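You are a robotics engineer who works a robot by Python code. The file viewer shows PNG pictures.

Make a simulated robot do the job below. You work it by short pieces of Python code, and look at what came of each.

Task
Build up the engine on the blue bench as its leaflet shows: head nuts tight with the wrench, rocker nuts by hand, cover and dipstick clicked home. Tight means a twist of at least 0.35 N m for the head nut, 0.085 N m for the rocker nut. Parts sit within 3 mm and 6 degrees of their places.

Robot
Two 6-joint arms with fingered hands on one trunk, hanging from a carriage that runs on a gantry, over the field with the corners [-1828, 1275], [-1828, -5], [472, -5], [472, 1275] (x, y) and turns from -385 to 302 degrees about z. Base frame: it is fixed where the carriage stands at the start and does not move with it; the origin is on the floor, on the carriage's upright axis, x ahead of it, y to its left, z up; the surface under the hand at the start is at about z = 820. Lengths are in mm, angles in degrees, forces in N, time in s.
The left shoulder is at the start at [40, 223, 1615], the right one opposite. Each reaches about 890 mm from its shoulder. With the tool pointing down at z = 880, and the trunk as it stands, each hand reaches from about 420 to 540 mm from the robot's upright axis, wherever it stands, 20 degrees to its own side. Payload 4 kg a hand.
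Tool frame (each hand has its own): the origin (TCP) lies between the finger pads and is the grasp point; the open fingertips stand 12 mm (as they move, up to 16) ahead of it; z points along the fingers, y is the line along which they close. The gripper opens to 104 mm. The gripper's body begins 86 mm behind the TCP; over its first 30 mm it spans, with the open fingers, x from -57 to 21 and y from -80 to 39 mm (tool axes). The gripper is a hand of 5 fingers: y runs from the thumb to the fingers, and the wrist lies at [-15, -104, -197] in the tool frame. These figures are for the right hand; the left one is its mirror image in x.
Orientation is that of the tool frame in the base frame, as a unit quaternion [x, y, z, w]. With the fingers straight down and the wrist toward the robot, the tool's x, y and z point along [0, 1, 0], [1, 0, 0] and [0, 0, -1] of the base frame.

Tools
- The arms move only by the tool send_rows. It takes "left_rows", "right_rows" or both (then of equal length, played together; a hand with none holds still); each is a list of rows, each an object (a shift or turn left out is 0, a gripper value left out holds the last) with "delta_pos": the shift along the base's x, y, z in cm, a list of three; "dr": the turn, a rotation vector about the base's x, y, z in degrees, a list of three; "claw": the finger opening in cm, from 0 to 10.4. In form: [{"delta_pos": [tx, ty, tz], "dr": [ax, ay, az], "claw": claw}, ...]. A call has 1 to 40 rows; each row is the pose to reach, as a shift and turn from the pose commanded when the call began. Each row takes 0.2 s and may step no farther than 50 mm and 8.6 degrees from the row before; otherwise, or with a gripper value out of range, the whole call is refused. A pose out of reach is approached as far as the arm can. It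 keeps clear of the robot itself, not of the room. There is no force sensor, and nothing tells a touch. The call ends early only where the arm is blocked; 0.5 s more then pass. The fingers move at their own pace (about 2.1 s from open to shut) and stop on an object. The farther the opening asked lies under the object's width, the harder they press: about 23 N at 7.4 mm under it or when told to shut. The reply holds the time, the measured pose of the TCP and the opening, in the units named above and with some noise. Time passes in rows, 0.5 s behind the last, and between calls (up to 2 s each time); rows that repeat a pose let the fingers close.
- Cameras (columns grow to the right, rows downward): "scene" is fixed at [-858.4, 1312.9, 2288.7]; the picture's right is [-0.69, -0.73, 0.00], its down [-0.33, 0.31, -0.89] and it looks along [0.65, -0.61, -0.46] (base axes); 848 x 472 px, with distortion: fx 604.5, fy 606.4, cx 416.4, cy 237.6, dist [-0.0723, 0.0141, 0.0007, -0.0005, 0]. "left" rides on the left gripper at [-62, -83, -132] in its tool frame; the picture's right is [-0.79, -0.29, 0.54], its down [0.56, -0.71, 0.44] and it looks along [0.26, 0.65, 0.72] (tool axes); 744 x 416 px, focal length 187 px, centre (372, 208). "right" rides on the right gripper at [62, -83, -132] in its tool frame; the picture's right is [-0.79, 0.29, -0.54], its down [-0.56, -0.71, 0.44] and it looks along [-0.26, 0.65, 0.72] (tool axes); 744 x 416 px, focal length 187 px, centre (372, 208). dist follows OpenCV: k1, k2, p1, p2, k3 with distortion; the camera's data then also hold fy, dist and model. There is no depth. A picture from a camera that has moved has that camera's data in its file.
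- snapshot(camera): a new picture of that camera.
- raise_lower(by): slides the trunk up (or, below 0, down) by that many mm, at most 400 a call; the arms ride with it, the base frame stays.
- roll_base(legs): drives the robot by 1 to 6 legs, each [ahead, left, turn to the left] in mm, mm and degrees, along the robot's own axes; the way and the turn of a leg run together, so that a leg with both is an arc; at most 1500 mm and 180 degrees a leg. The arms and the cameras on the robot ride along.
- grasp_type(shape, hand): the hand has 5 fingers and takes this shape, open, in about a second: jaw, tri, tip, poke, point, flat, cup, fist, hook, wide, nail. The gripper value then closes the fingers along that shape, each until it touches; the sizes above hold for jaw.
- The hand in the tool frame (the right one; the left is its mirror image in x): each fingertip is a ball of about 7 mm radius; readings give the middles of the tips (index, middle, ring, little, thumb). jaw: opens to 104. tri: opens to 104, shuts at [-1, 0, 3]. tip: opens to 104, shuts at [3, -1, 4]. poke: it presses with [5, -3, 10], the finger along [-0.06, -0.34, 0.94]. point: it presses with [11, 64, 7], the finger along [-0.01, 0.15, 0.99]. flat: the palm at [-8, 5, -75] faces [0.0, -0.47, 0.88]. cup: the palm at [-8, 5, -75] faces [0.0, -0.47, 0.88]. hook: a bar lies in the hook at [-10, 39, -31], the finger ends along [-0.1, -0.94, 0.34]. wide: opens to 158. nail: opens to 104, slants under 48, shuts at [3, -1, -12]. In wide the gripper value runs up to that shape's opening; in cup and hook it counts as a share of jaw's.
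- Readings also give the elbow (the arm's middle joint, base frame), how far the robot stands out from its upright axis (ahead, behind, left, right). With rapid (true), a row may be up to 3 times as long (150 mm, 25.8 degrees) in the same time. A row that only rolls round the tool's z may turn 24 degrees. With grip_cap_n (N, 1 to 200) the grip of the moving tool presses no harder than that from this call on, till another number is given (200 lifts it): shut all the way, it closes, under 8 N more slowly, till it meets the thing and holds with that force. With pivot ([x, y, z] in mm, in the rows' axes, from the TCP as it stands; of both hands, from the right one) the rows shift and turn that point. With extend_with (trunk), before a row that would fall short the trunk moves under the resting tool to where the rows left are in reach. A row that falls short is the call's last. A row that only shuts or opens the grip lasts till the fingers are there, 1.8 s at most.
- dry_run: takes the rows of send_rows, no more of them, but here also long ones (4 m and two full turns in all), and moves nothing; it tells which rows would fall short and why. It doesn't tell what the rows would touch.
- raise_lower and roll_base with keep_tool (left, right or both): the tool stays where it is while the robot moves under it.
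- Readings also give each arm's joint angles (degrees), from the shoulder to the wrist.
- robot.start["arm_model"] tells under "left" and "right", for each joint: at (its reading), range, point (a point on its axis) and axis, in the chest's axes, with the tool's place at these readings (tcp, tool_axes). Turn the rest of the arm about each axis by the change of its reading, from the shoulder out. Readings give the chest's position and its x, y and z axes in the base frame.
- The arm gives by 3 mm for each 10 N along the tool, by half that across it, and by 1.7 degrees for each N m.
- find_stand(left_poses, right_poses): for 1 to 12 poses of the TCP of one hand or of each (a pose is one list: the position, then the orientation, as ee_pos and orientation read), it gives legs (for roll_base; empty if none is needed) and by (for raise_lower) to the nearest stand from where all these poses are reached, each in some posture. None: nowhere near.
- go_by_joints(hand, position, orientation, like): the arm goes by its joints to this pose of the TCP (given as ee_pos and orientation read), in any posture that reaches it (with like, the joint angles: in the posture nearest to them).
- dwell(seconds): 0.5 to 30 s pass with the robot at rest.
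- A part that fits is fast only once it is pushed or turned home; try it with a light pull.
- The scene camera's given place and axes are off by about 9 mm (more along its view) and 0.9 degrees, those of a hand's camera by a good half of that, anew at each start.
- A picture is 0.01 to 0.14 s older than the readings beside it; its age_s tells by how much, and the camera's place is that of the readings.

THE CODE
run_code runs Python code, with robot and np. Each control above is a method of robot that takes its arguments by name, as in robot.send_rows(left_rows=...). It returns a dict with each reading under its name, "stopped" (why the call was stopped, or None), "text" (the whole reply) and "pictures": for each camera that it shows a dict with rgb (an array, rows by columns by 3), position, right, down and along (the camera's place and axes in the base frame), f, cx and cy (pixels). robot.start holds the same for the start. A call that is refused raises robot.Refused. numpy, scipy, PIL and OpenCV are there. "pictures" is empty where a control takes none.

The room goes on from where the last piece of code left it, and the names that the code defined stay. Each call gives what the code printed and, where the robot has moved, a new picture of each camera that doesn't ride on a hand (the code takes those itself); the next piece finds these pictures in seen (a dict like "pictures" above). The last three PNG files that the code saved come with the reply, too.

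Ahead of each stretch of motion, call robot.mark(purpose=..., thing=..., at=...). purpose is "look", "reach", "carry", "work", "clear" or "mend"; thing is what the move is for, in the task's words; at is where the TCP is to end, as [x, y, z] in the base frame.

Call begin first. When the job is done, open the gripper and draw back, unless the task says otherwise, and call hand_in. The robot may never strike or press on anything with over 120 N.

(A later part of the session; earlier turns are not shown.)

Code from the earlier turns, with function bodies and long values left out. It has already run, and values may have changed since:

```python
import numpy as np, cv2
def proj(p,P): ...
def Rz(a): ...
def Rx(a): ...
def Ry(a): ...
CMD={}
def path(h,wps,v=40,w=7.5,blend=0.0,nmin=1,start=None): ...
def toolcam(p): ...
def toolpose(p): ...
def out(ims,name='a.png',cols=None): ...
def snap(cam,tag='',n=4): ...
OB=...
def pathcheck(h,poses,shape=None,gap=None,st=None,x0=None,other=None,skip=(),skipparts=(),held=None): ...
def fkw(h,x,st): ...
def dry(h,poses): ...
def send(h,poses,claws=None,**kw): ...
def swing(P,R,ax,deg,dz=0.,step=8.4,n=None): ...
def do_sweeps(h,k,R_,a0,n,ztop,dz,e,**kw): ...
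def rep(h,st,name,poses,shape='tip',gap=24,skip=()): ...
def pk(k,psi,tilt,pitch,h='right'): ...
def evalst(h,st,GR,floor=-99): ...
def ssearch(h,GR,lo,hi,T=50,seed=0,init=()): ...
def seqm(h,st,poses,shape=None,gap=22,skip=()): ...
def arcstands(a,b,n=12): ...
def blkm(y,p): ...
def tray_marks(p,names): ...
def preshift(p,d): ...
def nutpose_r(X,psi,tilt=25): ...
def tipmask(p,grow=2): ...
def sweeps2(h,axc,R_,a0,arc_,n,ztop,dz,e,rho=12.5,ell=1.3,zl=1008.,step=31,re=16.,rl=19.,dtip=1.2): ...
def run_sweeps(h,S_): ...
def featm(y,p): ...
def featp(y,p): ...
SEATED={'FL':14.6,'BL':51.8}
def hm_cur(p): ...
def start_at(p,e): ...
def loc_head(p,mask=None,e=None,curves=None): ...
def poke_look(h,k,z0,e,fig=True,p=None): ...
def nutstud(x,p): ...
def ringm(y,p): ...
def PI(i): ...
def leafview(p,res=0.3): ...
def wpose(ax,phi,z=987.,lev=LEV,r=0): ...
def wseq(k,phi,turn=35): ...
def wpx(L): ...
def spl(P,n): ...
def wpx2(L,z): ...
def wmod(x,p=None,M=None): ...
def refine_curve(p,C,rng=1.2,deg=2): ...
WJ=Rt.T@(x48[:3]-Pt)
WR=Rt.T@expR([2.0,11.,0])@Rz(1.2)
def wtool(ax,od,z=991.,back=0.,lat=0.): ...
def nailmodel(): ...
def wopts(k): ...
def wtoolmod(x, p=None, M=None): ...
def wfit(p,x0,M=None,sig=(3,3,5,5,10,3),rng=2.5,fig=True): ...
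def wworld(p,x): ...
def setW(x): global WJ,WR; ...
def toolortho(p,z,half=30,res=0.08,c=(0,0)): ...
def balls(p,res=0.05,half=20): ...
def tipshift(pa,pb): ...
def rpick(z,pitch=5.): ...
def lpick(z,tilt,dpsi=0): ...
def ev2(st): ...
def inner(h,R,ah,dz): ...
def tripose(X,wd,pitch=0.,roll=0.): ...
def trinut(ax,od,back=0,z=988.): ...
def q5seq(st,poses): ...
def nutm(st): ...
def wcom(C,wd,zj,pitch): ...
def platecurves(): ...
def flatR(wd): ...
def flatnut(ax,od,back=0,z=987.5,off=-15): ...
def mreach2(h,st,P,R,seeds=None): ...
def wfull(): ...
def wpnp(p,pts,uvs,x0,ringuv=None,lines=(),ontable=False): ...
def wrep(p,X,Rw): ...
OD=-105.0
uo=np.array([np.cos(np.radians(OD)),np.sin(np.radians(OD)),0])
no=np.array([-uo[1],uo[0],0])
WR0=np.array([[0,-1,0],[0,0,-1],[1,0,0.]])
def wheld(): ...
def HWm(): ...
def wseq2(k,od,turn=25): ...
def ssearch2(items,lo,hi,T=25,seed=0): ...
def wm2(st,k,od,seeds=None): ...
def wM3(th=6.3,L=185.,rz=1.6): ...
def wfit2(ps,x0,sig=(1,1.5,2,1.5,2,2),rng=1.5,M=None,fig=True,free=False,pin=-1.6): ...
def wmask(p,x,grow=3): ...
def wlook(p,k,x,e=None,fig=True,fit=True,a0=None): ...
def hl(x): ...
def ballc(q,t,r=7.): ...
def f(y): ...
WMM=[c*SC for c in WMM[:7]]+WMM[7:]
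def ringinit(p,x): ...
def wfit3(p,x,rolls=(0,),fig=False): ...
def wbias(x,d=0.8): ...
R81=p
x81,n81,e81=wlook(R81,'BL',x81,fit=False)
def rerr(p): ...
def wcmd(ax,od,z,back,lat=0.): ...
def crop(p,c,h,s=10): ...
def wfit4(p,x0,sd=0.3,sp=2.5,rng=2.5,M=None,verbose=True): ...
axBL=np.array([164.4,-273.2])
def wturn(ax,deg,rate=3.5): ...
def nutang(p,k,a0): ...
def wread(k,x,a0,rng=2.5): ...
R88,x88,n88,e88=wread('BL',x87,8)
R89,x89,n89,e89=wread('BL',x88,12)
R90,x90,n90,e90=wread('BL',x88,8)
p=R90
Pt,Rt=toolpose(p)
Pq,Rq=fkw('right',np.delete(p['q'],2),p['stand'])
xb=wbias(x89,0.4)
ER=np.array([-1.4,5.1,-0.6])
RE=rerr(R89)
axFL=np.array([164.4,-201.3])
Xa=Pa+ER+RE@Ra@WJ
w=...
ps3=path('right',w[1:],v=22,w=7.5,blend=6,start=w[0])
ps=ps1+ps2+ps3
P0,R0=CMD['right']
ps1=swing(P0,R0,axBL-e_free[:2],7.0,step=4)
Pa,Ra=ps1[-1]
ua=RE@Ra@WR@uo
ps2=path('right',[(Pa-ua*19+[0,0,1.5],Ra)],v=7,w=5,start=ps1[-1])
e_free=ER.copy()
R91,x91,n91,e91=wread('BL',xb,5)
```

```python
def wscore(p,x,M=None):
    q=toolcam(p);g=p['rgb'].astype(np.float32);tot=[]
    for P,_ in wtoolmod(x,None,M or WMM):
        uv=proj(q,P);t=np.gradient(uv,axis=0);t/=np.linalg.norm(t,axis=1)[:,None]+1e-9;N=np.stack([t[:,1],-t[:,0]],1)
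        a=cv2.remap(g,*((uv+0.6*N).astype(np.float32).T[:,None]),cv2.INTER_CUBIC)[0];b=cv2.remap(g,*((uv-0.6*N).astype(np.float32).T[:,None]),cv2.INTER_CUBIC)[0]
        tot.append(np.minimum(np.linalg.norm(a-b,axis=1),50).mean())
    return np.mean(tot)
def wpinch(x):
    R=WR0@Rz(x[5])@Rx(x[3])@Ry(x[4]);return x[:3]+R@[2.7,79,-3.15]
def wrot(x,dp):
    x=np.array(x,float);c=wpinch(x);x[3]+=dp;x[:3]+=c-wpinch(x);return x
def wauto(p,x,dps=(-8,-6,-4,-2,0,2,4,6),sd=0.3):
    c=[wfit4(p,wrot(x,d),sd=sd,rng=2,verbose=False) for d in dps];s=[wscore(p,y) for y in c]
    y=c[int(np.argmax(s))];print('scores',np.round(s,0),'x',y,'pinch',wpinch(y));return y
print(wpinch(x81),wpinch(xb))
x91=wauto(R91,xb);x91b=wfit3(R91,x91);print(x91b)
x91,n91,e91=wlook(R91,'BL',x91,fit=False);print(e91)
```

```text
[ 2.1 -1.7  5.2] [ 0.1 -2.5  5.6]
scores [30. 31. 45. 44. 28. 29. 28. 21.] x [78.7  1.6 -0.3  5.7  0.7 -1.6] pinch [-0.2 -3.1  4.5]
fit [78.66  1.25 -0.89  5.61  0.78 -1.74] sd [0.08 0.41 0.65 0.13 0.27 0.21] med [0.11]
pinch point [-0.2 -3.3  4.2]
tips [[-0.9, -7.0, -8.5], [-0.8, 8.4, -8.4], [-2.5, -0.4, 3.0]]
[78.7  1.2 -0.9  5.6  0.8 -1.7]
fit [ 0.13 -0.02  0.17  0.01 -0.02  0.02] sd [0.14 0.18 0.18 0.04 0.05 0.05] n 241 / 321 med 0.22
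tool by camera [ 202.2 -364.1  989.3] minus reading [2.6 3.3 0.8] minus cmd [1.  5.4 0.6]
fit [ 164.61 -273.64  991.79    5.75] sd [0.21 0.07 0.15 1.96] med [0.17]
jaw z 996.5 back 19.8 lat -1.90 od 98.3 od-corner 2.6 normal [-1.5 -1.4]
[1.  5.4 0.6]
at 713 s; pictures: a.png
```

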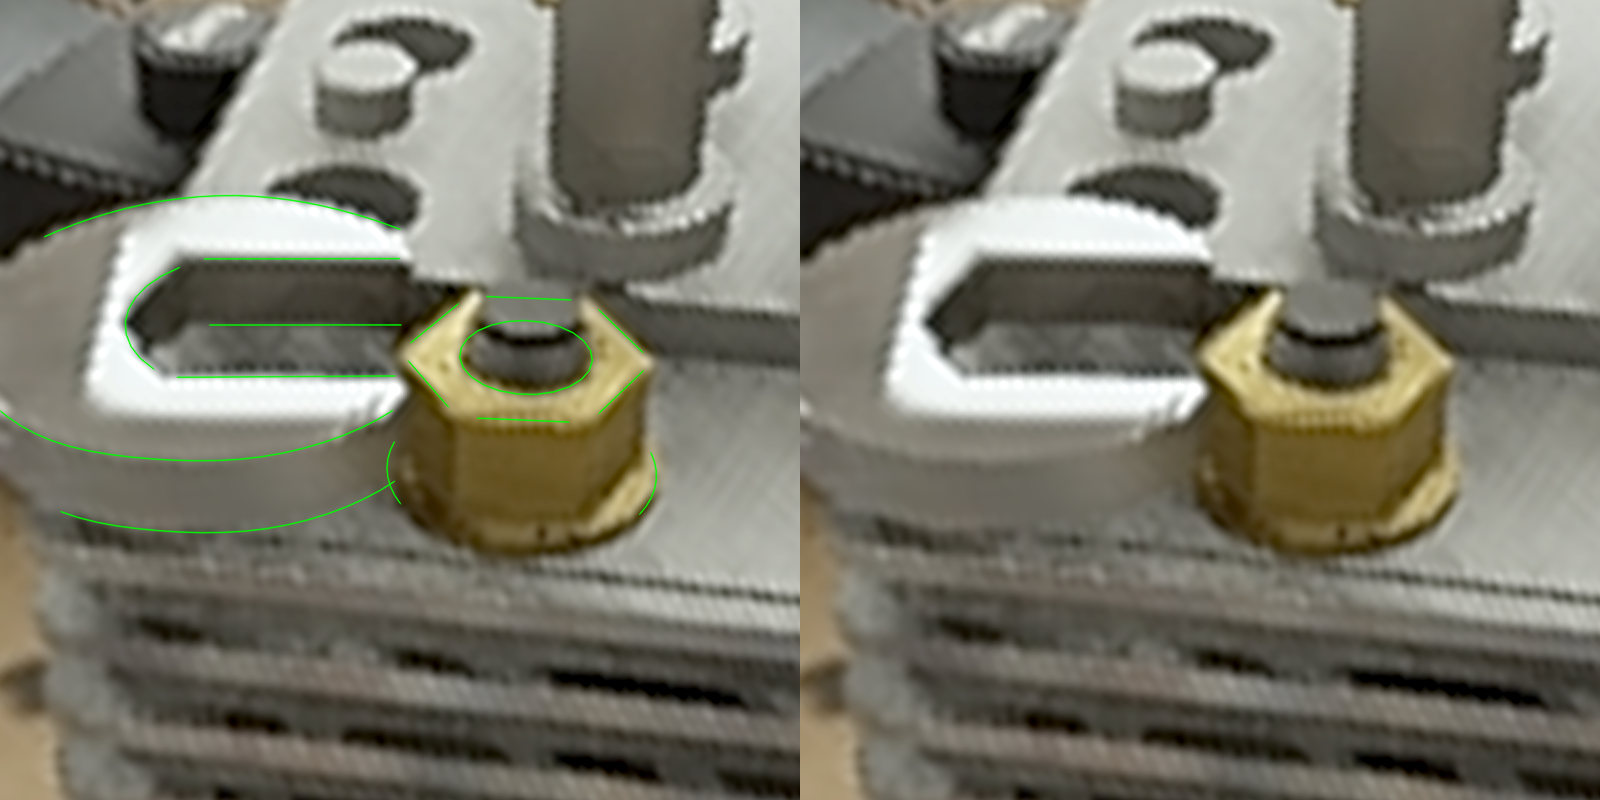

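```python
A=np.array([robot.snapshot(camera='right')['pictures']['right']['position'] for _ in range(8)]);print(A.round(2))
p=R91;Pq,Rq=fkw('right',np.delete(p['q'],2),p['stand']);print((Pq-p['cmd'][0]).round(1),(p['meas'][0]-p['cmd'][0]).round(1))
```

```text
[[ 299.2 -265.2 1081.8]
 [ 299.2 -265.2 1081.8]
 [ 299.2 -265.2 1081.8]
 [ 299.2 -265.2 1081.8]
 [ 299.2 -265.2 1081.8]
 [ 299.2 -265.2 1081.8]
 [ 299.2 -265.2 1081.8]
 [ 299.2 -265.2 1081.8]]
[-2.3  3.4  0.7] [-1.6  2.1 -0.2]
at 713 s; pictures: none, as the robot has not moved
```

```python
xb=wbias(x91,0.4);setW(xb);ER=np.array([-2.2,5.0,-0.6]);RE=rerr(R91);SEATED['BL']=5.7
w=[wcmd((180,-300),108,1005,0),wcmd((208,-268),135,1007,0),wcmd(axFL,163.8,998,38),wcmd(axFL,163.8,992.5,22)]
ps=path('right',w,v=22,w=7.5,blend=6);print(len(ps),dry('right',ps)[0],pathcheck('right',[(P+ER,R) for P,R in ps],'tri',0))
robot.mark(purpose='carry',thing='wrench to the front-left head nut',at=[float(v) for v in ps[-1][0]])
r=send('right',ps)
def wread(k,x,a0,auto=False):
    p=snap('right')
    x=wauto(p,x) if auto else wauto(p,x,dps=(-4,-2,0,2,4))
    import io,contextlib
    f=io.StringIO()
    with contextlib.redirect_stdout(f): x,n,e=wlook(p,k,x,fit=False,a0=a0)
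    print(f.getvalue().split('\n')[-2]);Rt=toolpose(p)[1]
    n=nutang(p,k,a0);n=nutang(p,k,n[3])
    Pq,Rq=fkw('right',np.delete(p['q'],2),p['stand']);p['fk']=Pq-p['cmd'][0];p['ms']=p['meas'][0]-p['cmd'][0];p['e']=e
    print('nut',n,'cam',e,'fk',p['fk'],'meas',p['ms'],'toolz',Rt[:,2].round(2).tolist())
    return p,x,n,e
R92,x92,n92,e92=wread('FL',x91,13.8)
```

```text
12 True {'margin': 23.9, 'clear': (44.6, 'head', 'index', 0), 'jump': 8, 'n': 12, 'x': array([-38.3,  13.7,  99.6, -53.3, -49.6, -87.9])}
scores [34. 45. 46. 26. 30.] x [78.7  1.2  0.4  5.3  0.5 -1.3] pinch [-0.2 -2.9  4.8]
jaw z 993.7 back 21.4 lat 0.77 od 163.8 od-corner 1.0 normal [ 0.9 -0.1]
nut [ 164.3 -201.4  991.9   12.6] cam [-3.1  4.  -0.5] fk [-2.4  4.   0.3] meas [-1.7  4.4 -1.1] toolz [0.0, -1.0, 0.01]
at 715 s; pictures: scene, a.png
```

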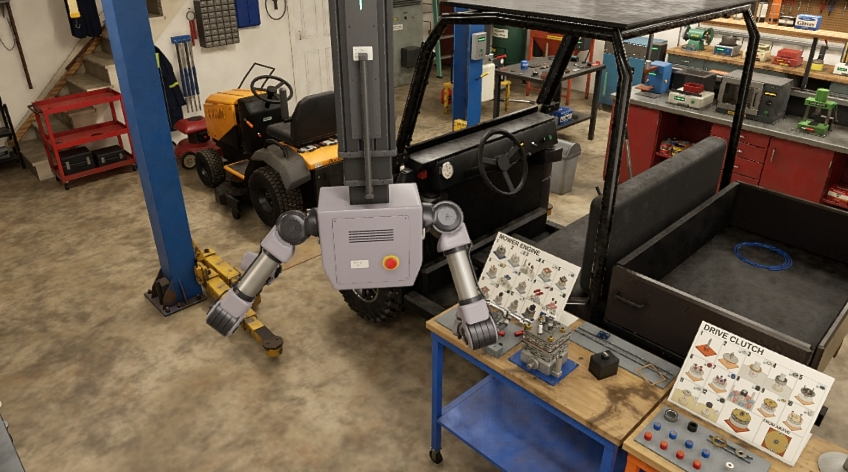

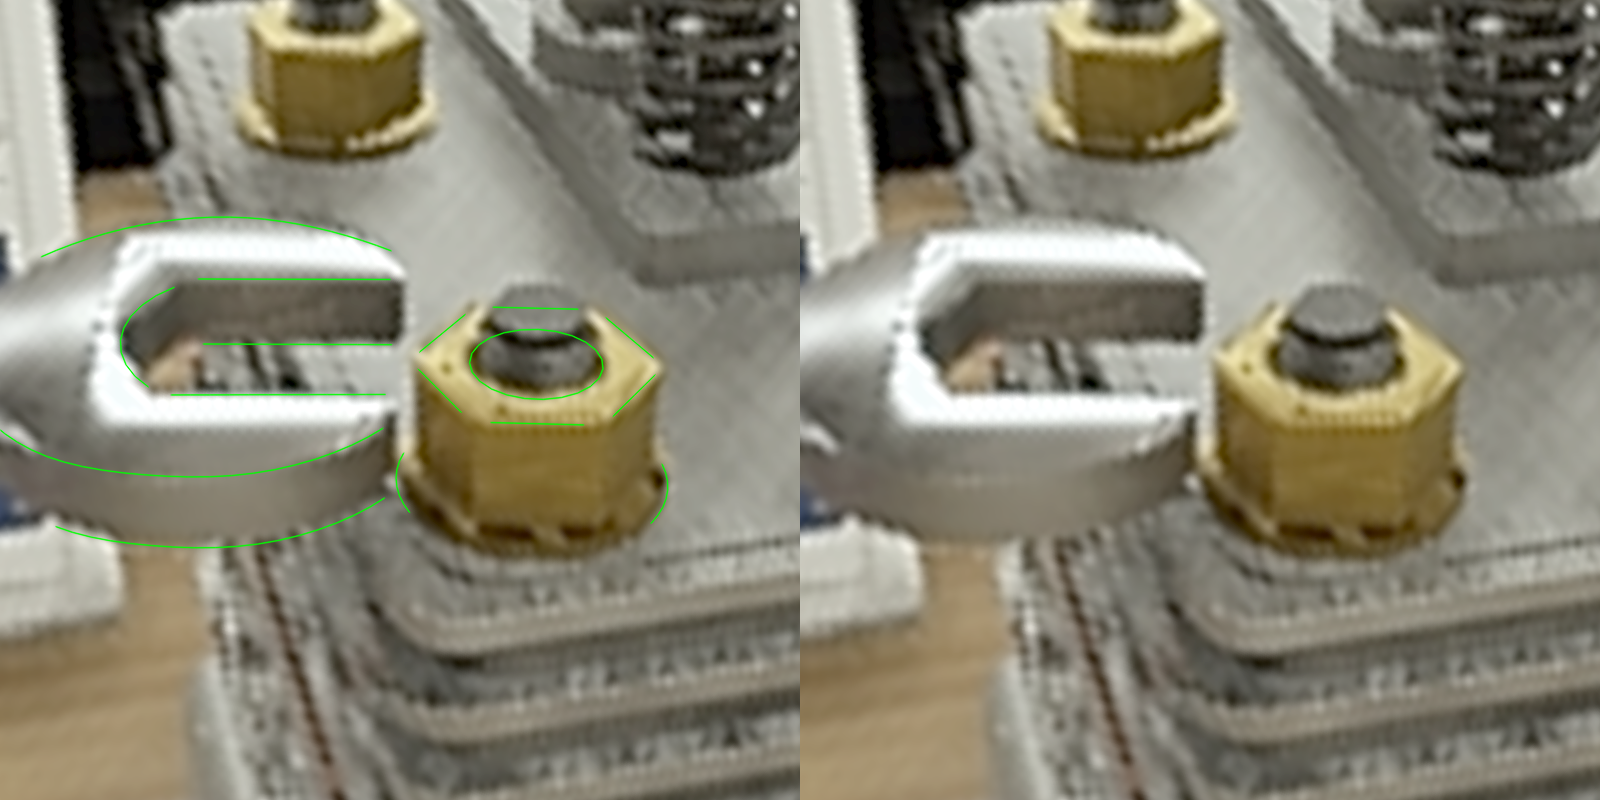

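```python
xf=wfit3(R92,x92);print(xf,'depth vs x92',np.linalg.norm(xf[:3]-toolcam(R92)['position'])-np.linalg.norm(x92[:3]-toolcam(R92)['position']))
def wslide(p,x,e,ax,od,z,b0,b1,lat=0.,v=3.5,**kw):
    global ER,RE
    setW(x);ER=e.copy();RE=rerr(p)
    A1=wcmd(ax,od,z,b0,lat);A2=wcmd(ax,od,z,b1,lat)
    ps=path('right',[A1,A2],v=v,w=2,nmin=3);print('rows',len(ps));return send('right',ps,**kw)
axFL=n92[:2].copy()
robot.mark(purpose='work',thing='wrench on the front-left head nut',at=[float(v) for v in wcmd(axFL,163.2,990.8,0)[0]])
r=wslide(R92,x92,e92,axFL,163.2,990.9,18.5,11.5)
R93,x93,n93,e93=wread('FL',x92,13)
```

```text
fit [78.62  2.73  2.82  5.7  -0.22 -0.54] sd [0.09 0.42 0.66 0.13 0.3  0.21] med [0.12]
pinch point [-0.3 -2.   6.3]
tips [[-3.2, -7.0, -7.2], [-2.9, 8.4, -7.1], [-4.1, -1.2, 3.9]]
[78.6  2.7  2.8  5.7 -0.2 -0.5] depth vs x92 2.879362410710627
rows 5
scores [33. 46. 46. 28. 30.] x [76.5 -0.1 -0.2  4.1 -0.7 -2.4] pinch [-2.3 -2.6  5.8]
jaw z 992.0 back 15.8 lat -1.42 od 162.1 od-corner -1.8 normal [1.  1.4]
nut [ 164.3 -201.7  992.    13. ] cam [-1.   3.1 -0.3] fk [0.  2.7 1.2] meas [0.7 2.7 0.8] toolz [-0.01, -1.0, 0.01]
at 717 s; pictures: scene, a.png
```

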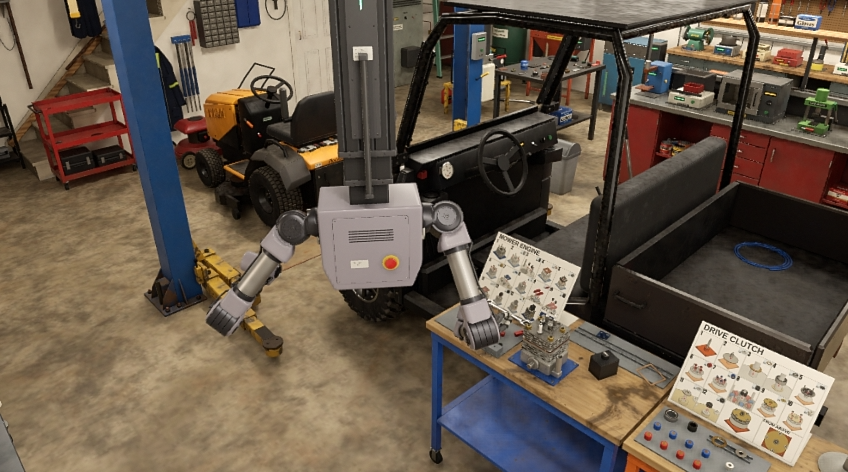

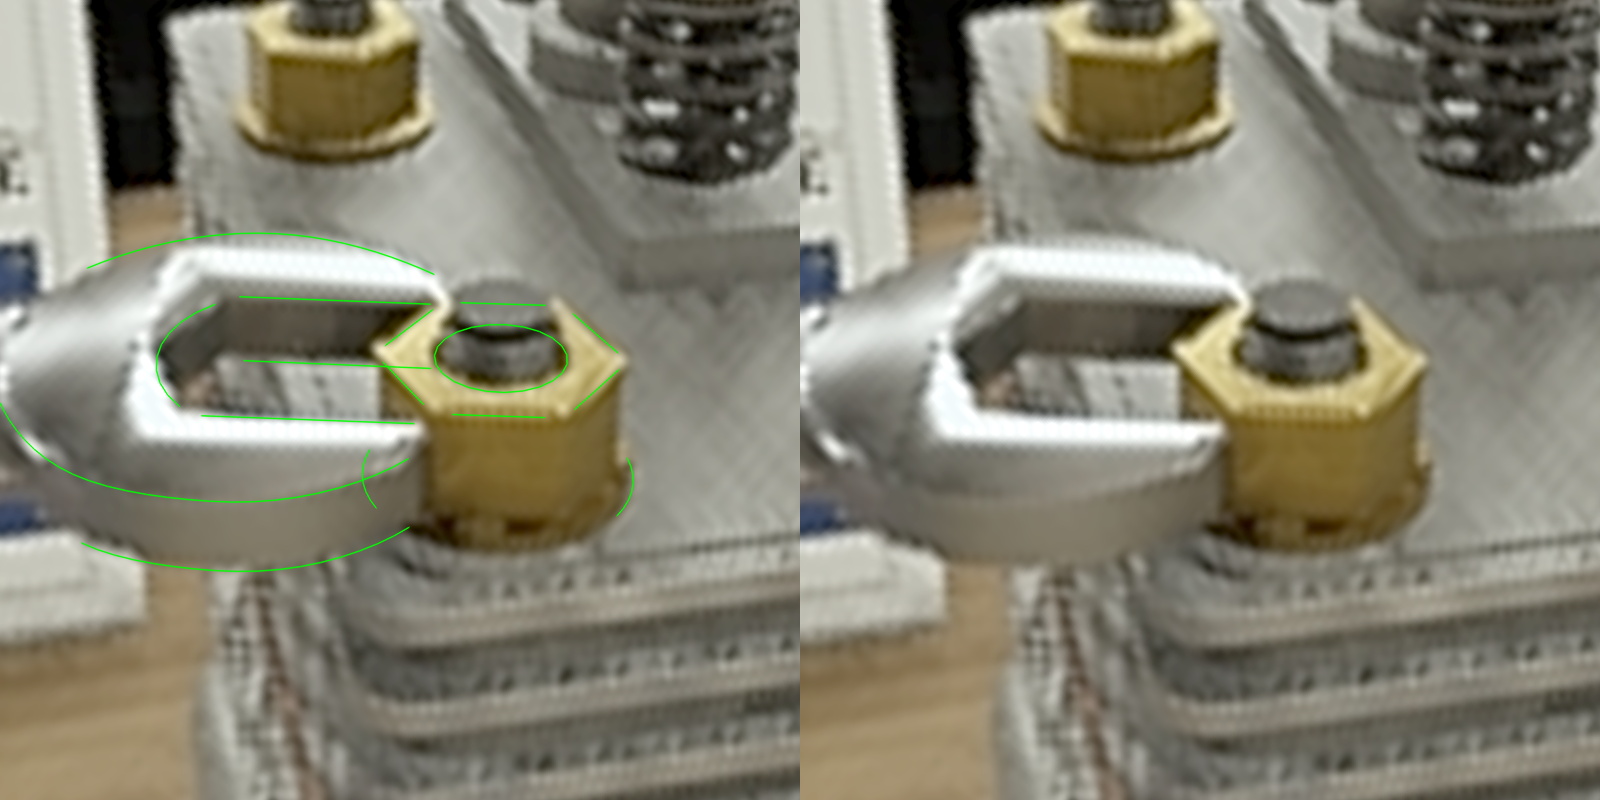

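```python
xf3=wfit3(R93,x93);dd=np.linalg.norm(xf3[:3]-toolcam(R93)['position'])-np.linalg.norm(x93[:3]-toolcam(R93)['position']);print(xf3,dd)
for xx in (xf3,wbias(x93,2.9)):
    X,Rw=wworld(R93,xx);print(X[2].round(1),((X-np.r_[axFL,X[2]])@(Rw@no)).round(2),((X-np.r_[axFL,X[2]])@(Rw@uo)).round(2))
```

```text
fit [76.47  0.08  0.02  4.17 -0.76 -2.36] sd [0.09 0.4  0.65 0.12 0.31 0.2 ] med [0.12]
pinch point [-2.4 -2.6  6. ]
tips [[-3.4, -8.6, -6.7], [-2.9, 6.4, -7.3], [-3.5, -1.1, 4.1]]
[76.5  0.1  0.   4.2 -0.8 -2.4] 0.30514466803535356
991.8 -0.94 -15.93
990.5 1.26 -16.2
at 717 s; pictures: none, as the robot has not moved
```

```python
P0,R0=CMD['right'];u=Rz(163.2)@[1,0,0];lt=Rz(163.2-OD)@no;print(u,lt)
w=[(P0-3.4*u-0.2*lt,R0),(P0-3.2*u-1.2*lt,R0),(P0+6*u-1.0*lt,R0)]
ps=[w[0],w[1]]+path('right',[w[2]],v=3.5,w=2,start=w[1]);print(len(ps))
r=send('right',ps)
R94,x94,n94,e94=wread('FL',wbias(x93,1.0),13)
```

```text
[-1.   0.3  0. ] [-0.3 -1.   0. ]
6
scores [26. 28. 39. 41. 34.] x [74.4  2.2  1.6  6.   1.8 -2.3] pinch [-4.3 -2.8  7.4]
jaw z 989.4 back 10.8 lat -0.04 od 162.2 od-corner -5.4 normal [-0.8 -1. ]
nut [ 164.3 -201.7  992.    18.1] cam [-2.6  2.4 -0.6] fk [-1.3  2.6  0.6] meas [-0.2  4.3  0.1] toolz [-0.01, -1.0, 0.01]
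at 722 s; pictures: scene, a.png
```

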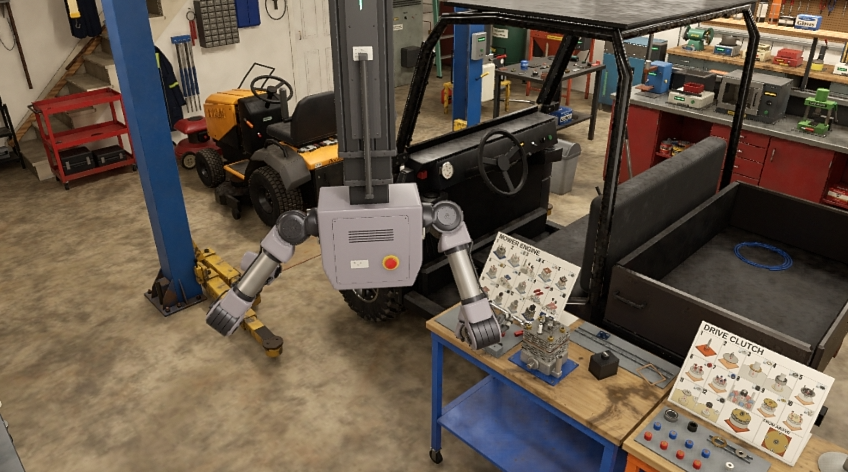

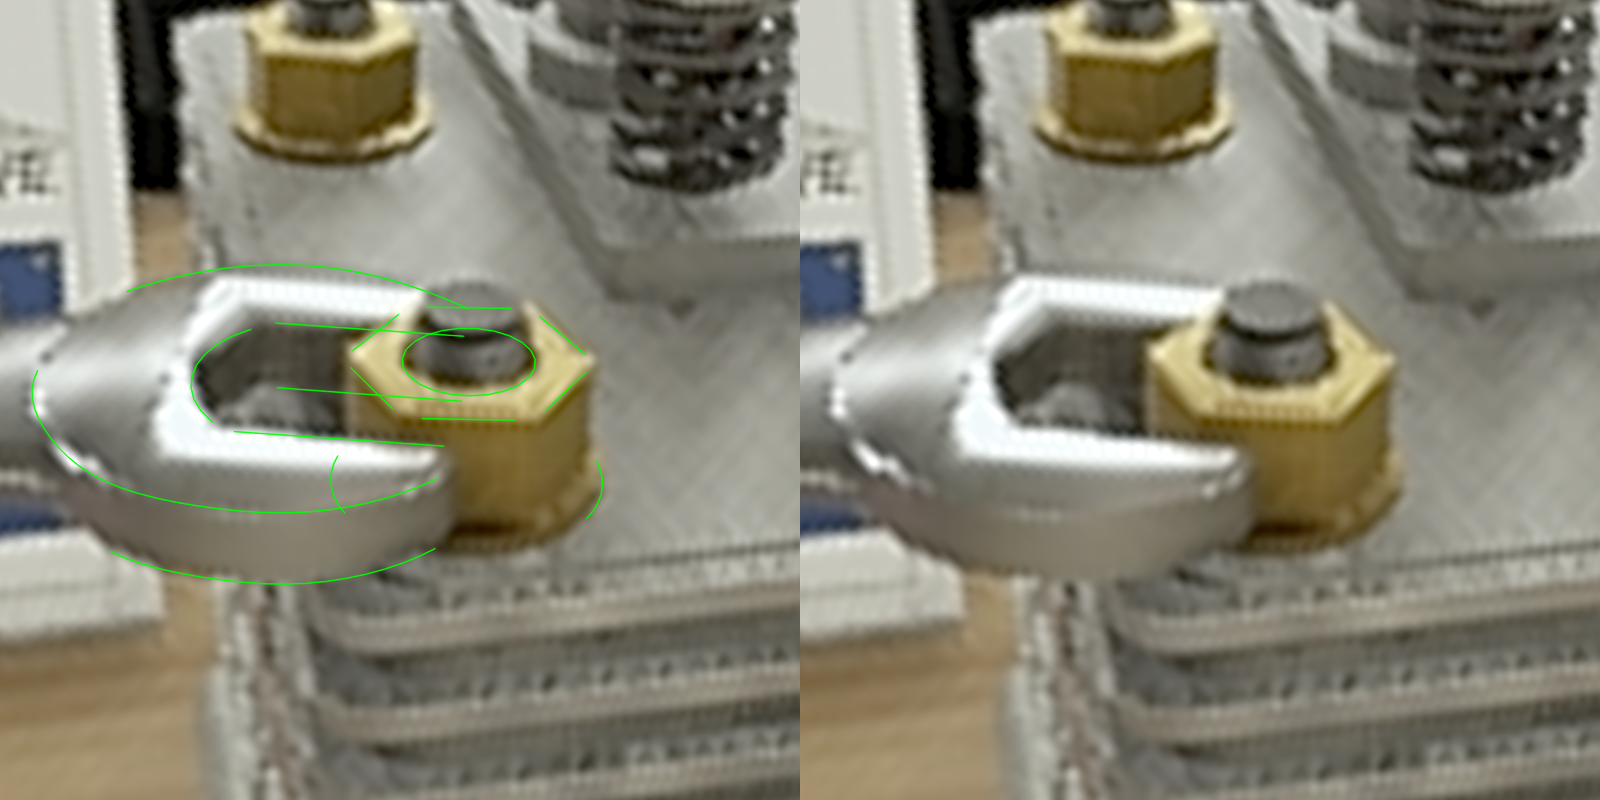

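```python
out([crop(R81,(385,255),(55,55),6),crop(R92,(385,255),(55,55),6),crop(R94,(385,255),(55,55),6)],'a.png')
print(R92['tips'][[0,1,4]],R94['tips'][[0,1,4]]);print(wfit3(R94,x94))
```

```text
[[ 5.9  5.8  3. ]
 [-9.4  4.2  3.5]
 [ 1.3 -5.8  2.1]] [[ 5.6  4.8  2.4]
 [-9.4  4.2  3.5]
 [ 1.4 -6.1  3.3]]
fit [74.41  2.78  2.55  6.12  1.58 -2.03] sd [0.1  0.53 0.82 0.15 0.33 0.25] med [0.17]
pinch point [-4.3 -2.4  8. ]
tips [[-5.0, -10.8, -6.3], [-4.4, 4.2, -7.3], [-4.6, -5.5, 4.1]]
[74.4  2.8  2.6  6.1  1.6 -2. ]
at 722 s; pictures: a.png
```

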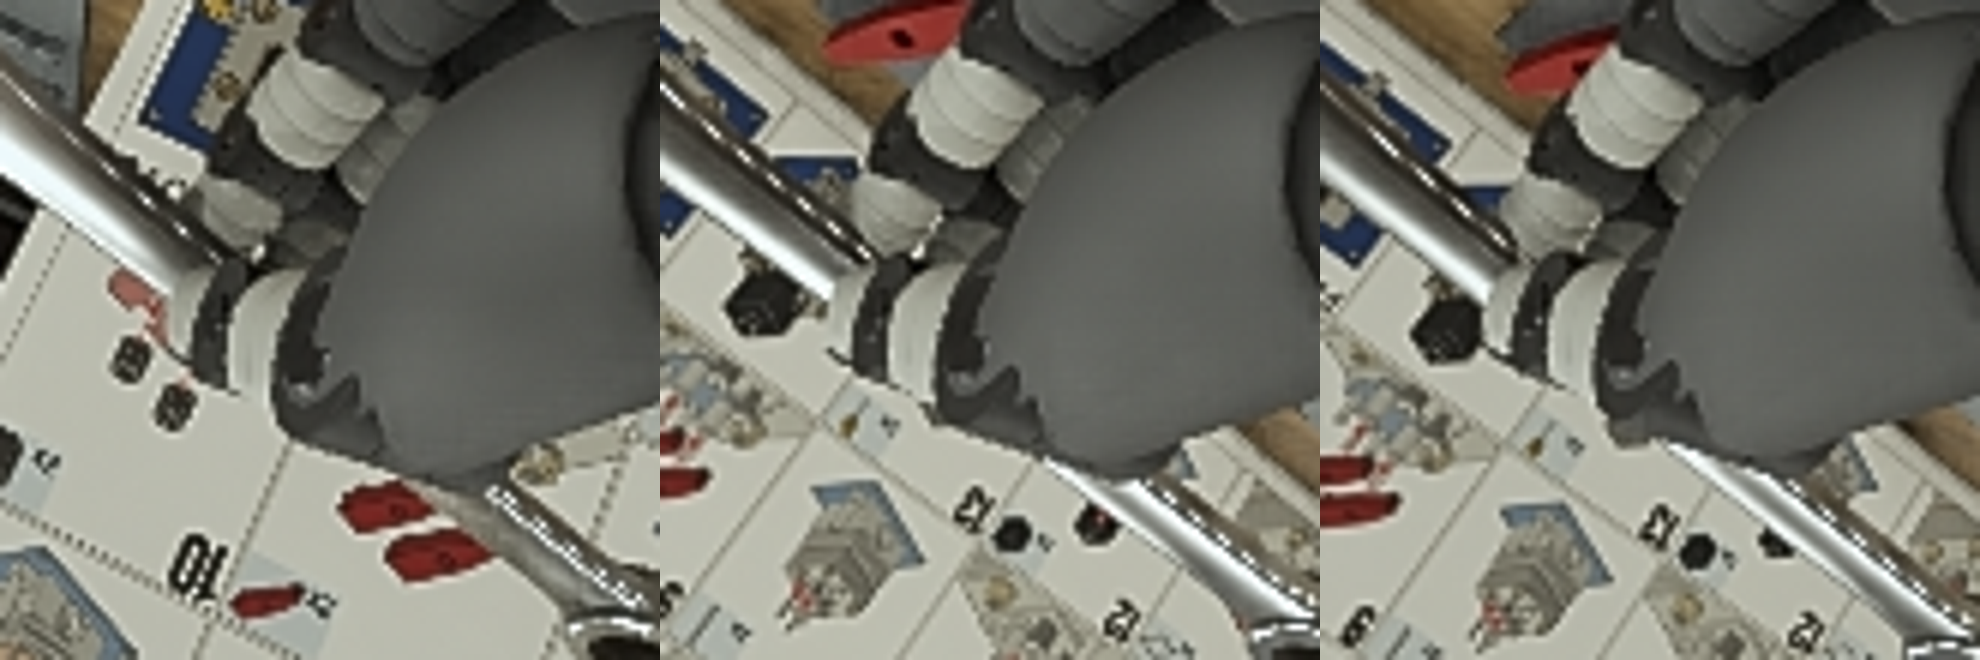

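```python
P0,R0=CMD['right'];e_free=np.array([-2.6,3.6,-0.6])
ps1=path('right',[(P0+10.2*u+[0,0,0.3],R0)],v=4,w=2)
ps2=swing(*ps1[-1],axFL-e_free[:2],-38,step=5)
print(len(ps1),len(ps2),dry('right',ps1+ps2)[0],pathcheck('right',[(P+e_free,R) for P,R in ps1+swing(*ps1[-1],axFL-e_free[:2],-52,step=5)],'tri',0))
r=send('right',ps1)
R95,x95,n95,e95=wread('FL',x94,18)
```

```text
4 9 True {'margin': 23.5, 'clear': (19.1, 'head', 'indextip', 15), 'jump': 4, 'n': 16, 'x': array([-10.4,  16.8,  81.8, -33.6, -91.5, -72.3])}
scores [30. 36. 44. 42. 32.] x [73.7  2.2  1.7  6.2  1.2 -2. ] pinch [-5.  -3.1  7. ]
jaw z 989.4 back 0.9 lat 0.10 od 162.7 od-corner -5.3 normal [-0.9 -0.4]
nut [ 164.  -201.7  992.    13.5] cam [-2.9  3.  -0.9] fk [-1.8  3.2  0.6] meas [-1.5  2.7  0.1] toolz [-0.01, -1.0, 0.01]
at 725 s; pictures: scene, a.png
```

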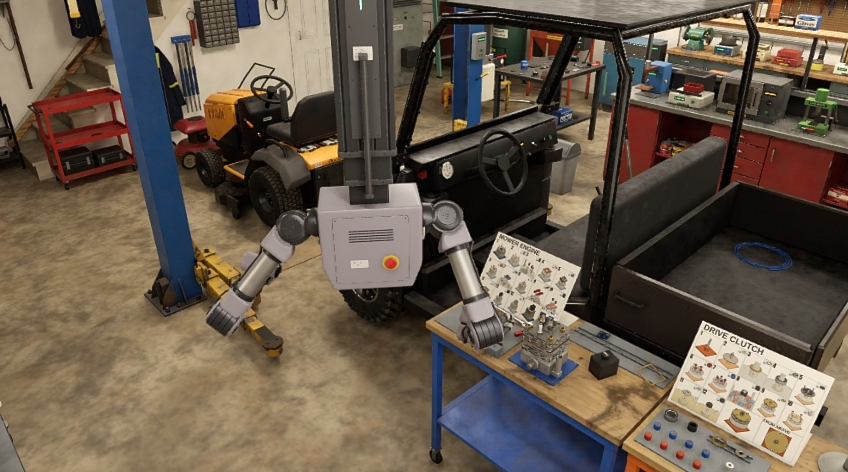

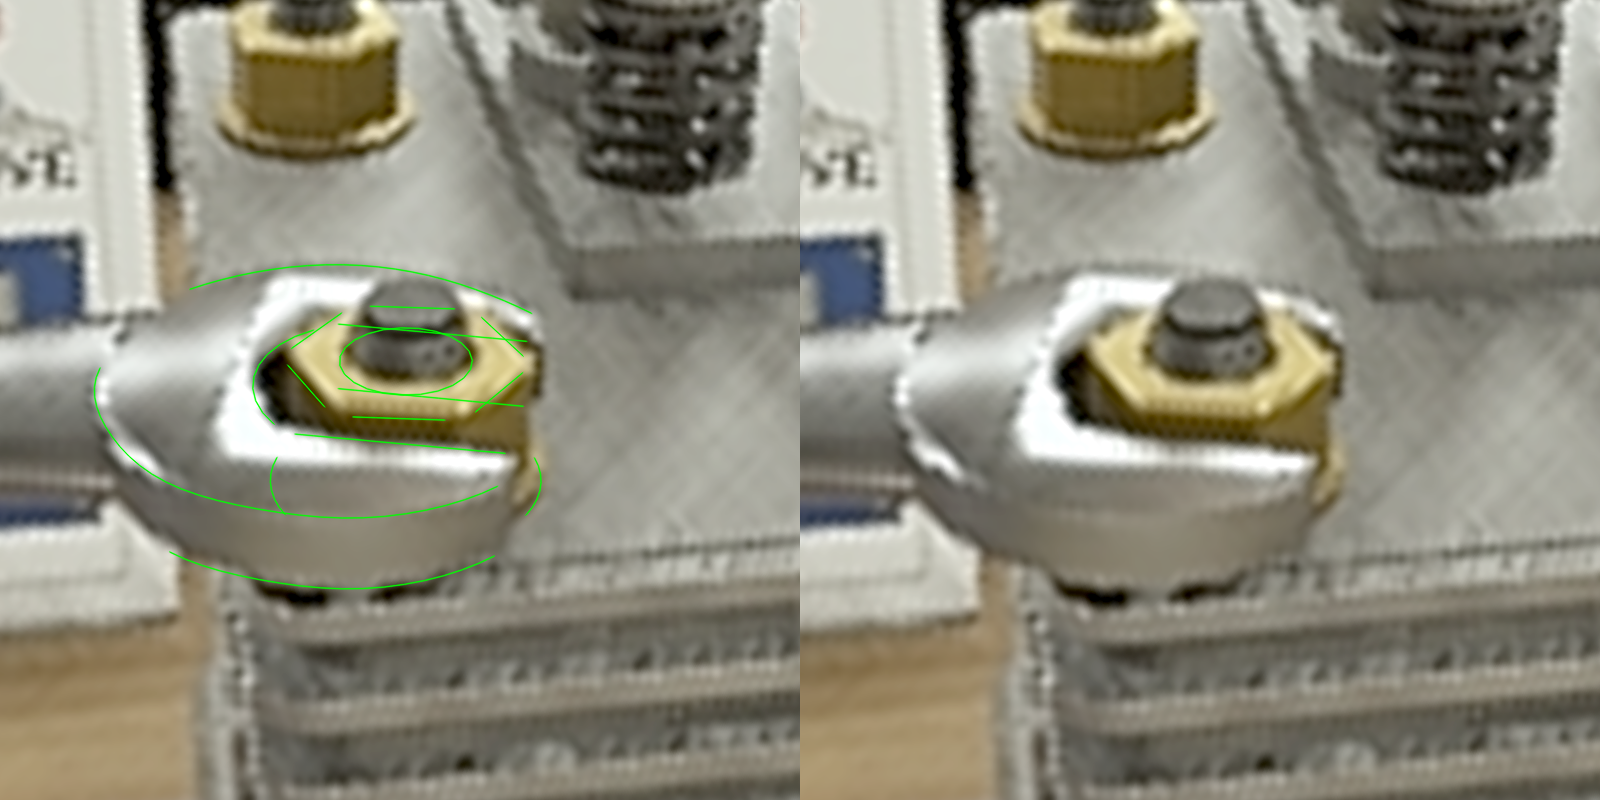

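```python
e_free=np.array([-2.7,3.4,-0.8]);axFL=np.array([164.3,-201.5])
wturn(axFL,-36,rate=5)
R96,x96,n96,e96=wread('FL',x95,-18)
```

```text
scores [32. 38. 39. 31. 27.] x [74.3  2.1  2.   5.8  1.7 -2. ] pinch [-4.5 -2.7  7.3]
jaw z 990.0 back 0.1 lat 0.14 od 126.4 od-corner -5.6 normal [-0.8 -0.5]
nut [ 163.9 -202.1  992.3  -19.9] cam [-2.8  3.  -0.7] fk [-1.   2.8  1.3] meas [-0.6  4.6  2.1] toolz [-0.6, -0.8, 0.01]
at 727 s; pictures: scene, a.png
```

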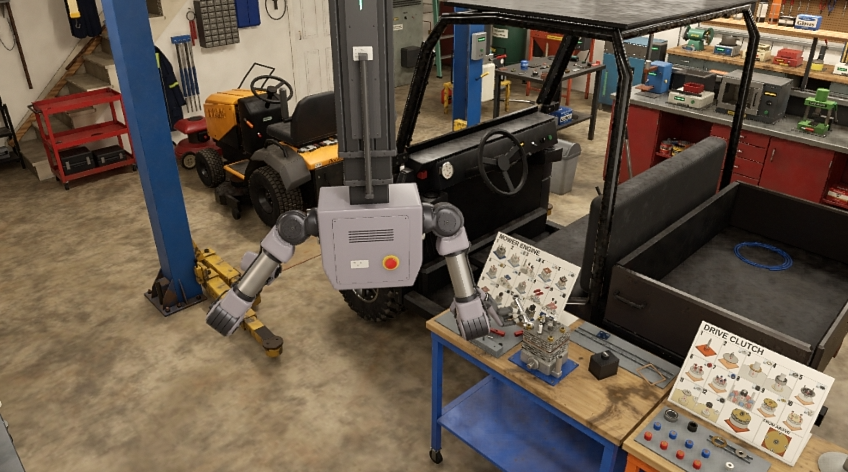

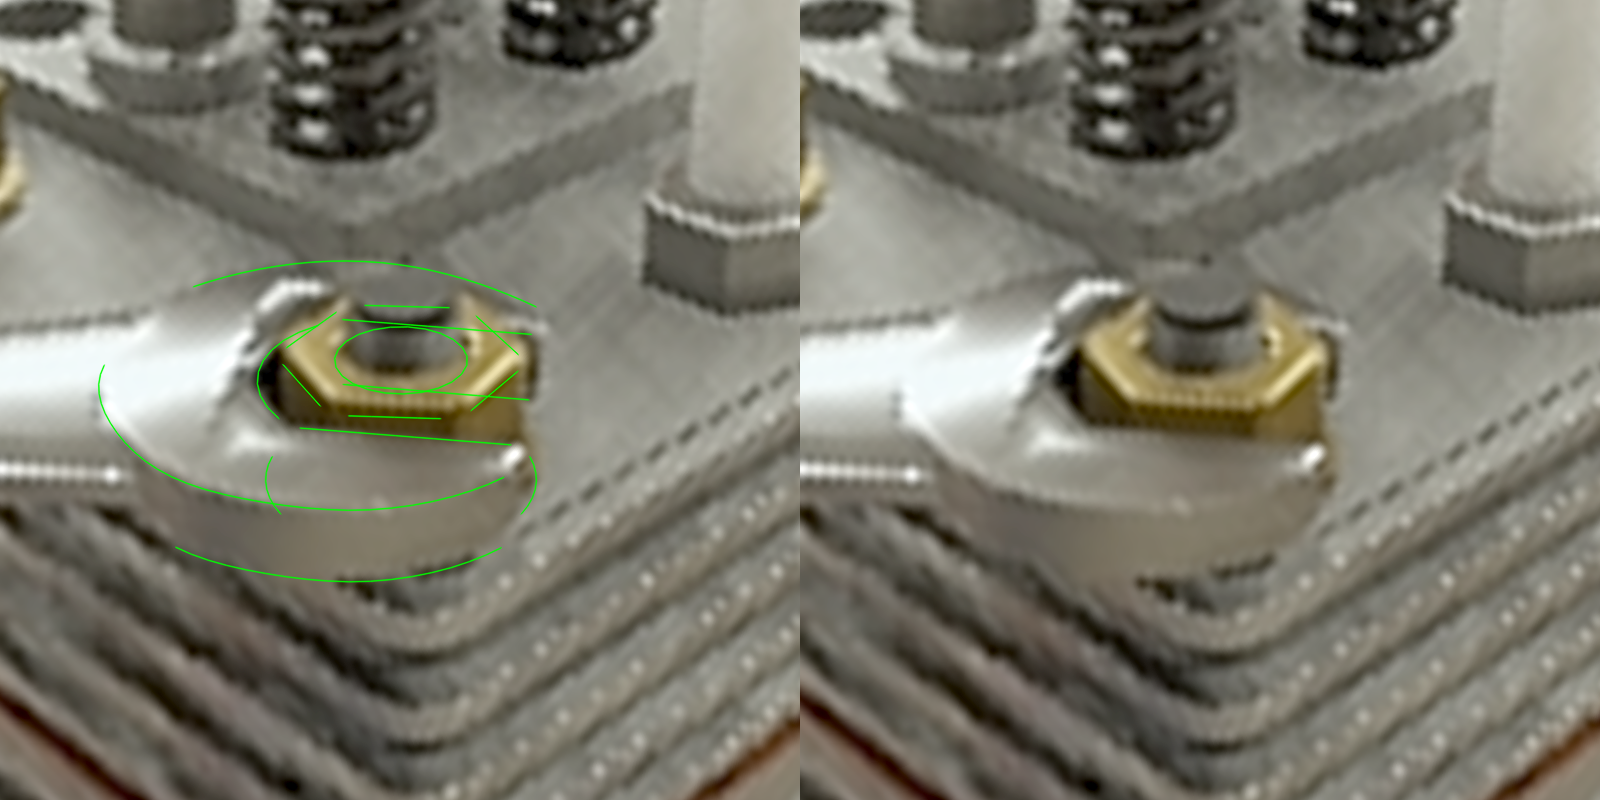

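```python
P0,R0=CMD['right']
for a in (-15,-20,-25,-30,-35):
    P,R=swing(P0,R0,axFL-e_free[:2],a)[-1];print(a,pathcheck('right',[(P+e_free,R)],'tri',0)['clear'])
wturn(axFL,-11,rate=4)
R97,x97,n97,e97=wread('FL',x96,-30)
```

```text
-15 (19.9, 'head', 'indextip', 0)
-20 (15.0, 'head', 'indextip', 0)
-25 (9.9, 'head', 'indextip', 0)
-30 (4.5, 'head', 'indextip', 0)
-35 (-1.1, 'head', 'indextip', 0)
scores [30. 37. 39. 28. 26.] x [74.   1.8  2.4  5.7  3.2 -0.7] pinch [-4.9 -2.8  5.9]
jaw z 990.0 back 0.4 lat -0.62 od 116.9 od-corner -3.1 normal [-2.3 -1.4]
nut [ 164.3 -202.1  992.1  -26.2] cam [-1.8  4.  -0.7] fk [-1.5  3.4  0.6] meas [-0.2  3.5  0.6] toolz [-0.74, -0.68, 0.01]
at 729 s; pictures: scene, a.png
```

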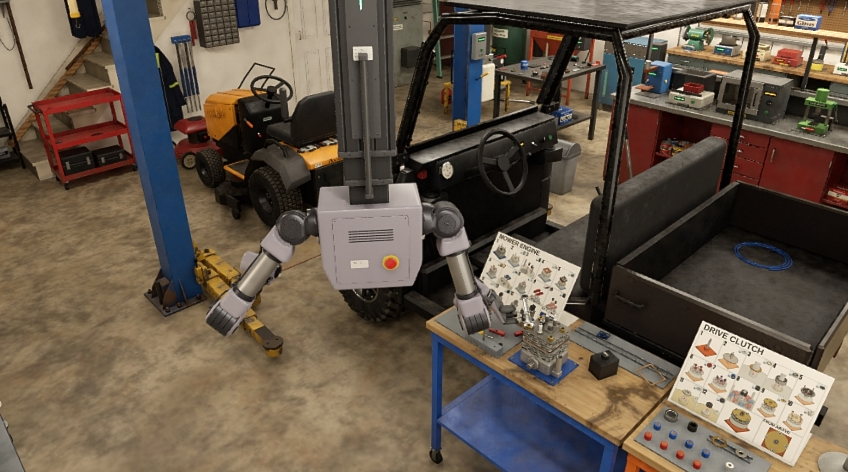

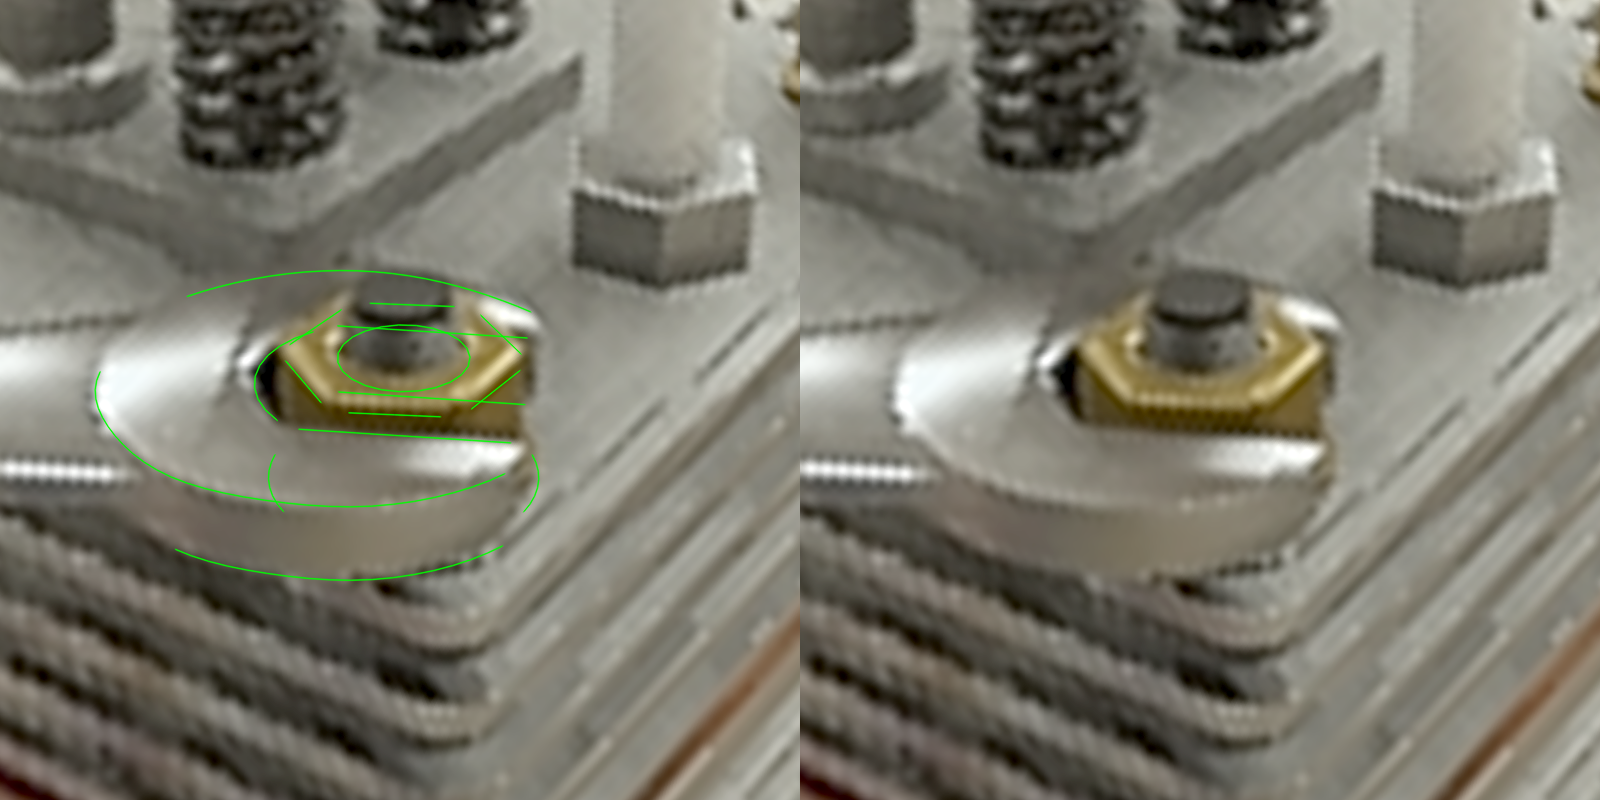

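```python
wturn(axFL,-9,rate=3.5)
R98,x98,n98,e98=wread('FL',x97,-36)
```

```text
scores [31. 38. 39. 29. 26.] x [73.8  0.4  3.3  5.3  2.2  0.8] pinch [-5.2 -3.6  4.8]
jaw z 990.7 back 0.2 lat -1.59 od 109.2 od-corner -4.8 normal [-1.2 -1. ]
nut [ 164.1 -202.2  992.2  -36.3] cam [-0.4  4.9 -1.7] fk [-0.3  4.3  0. ] meas [2.  3.6 0.1] toolz [-0.83, -0.55, 0.01]
at 730 s; pictures: scene, a.png
```

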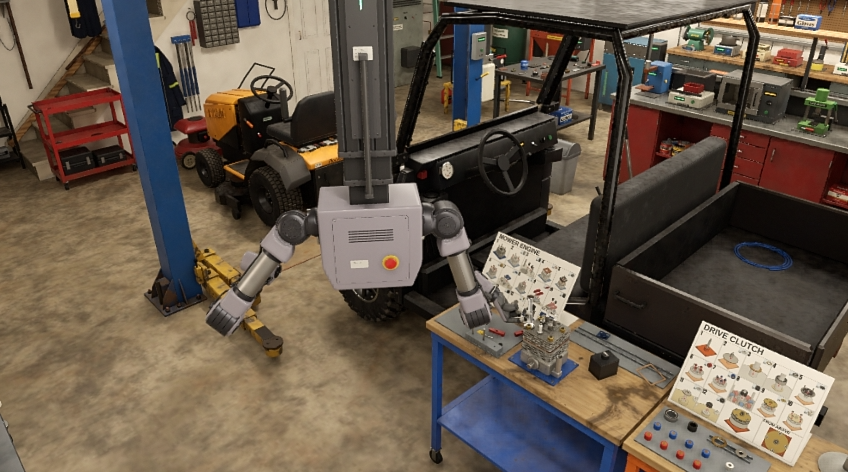

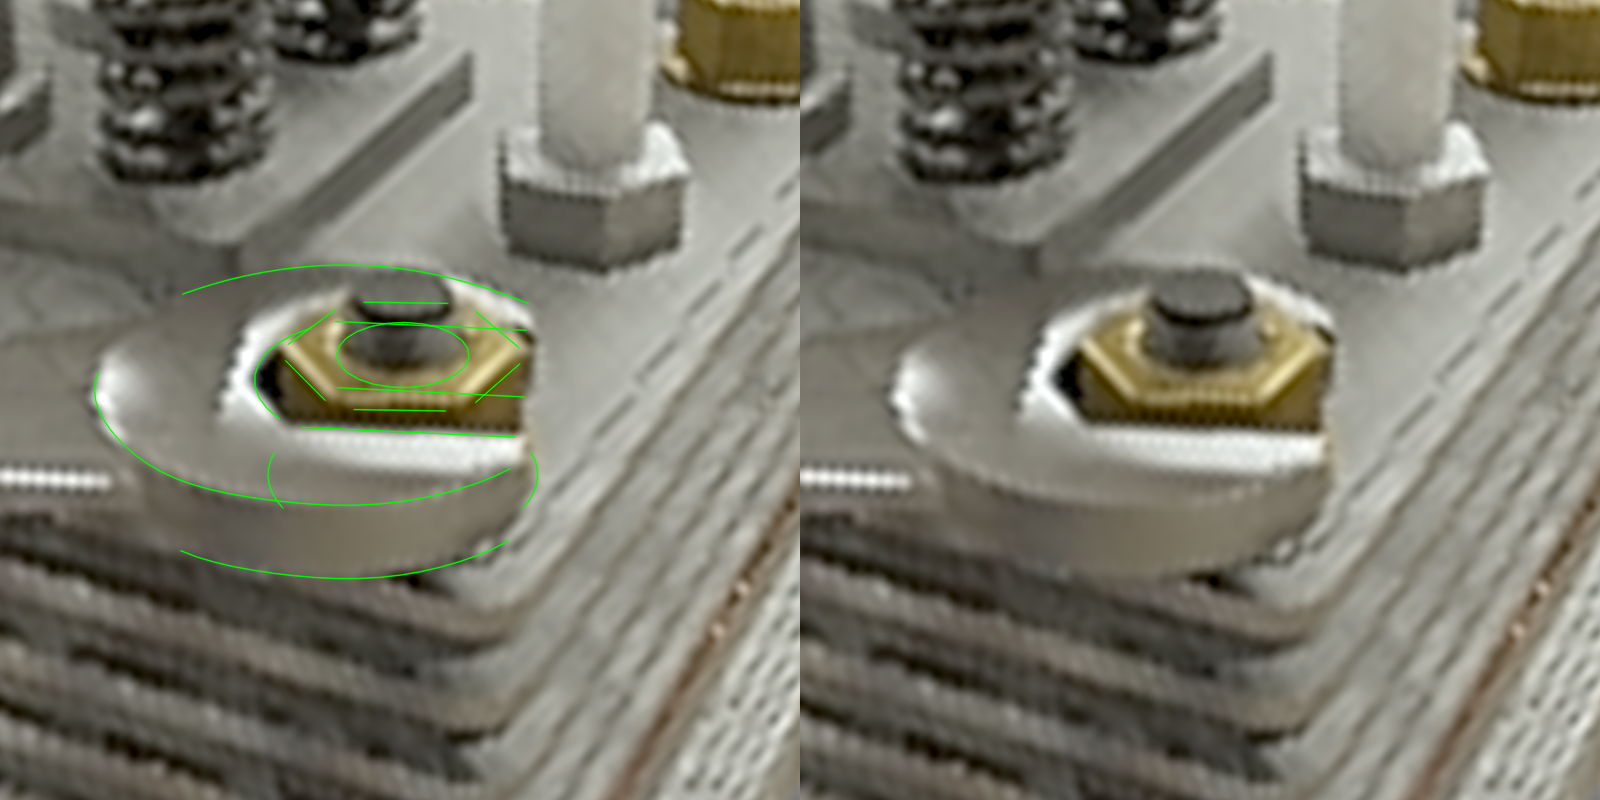

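```python
wturn(axFL,-5.5,rate=3)
R99,x99,n99,e99=wread('FL',x98,-40)
```

```text
scores [35. 35. 38. 34. 27.] x [73.3  0.7  3.3  5.3  1.8  3.3] pinch [-5.7 -3.3  1.4]
jaw z 991.3 back 0.5 lat -2.88 od 106.1 od-corner -3.9 normal [-1.4 -1.1]
nut [ 164.2 -202.2  992.1  -35.9] cam [ 0.7  5.4 -0.8] fk [0.2 5.  0.5] meas [1.1 4.2 0.5] toolz [-0.88, -0.47, 0.01]
at 731 s; pictures: scene, a.png
```

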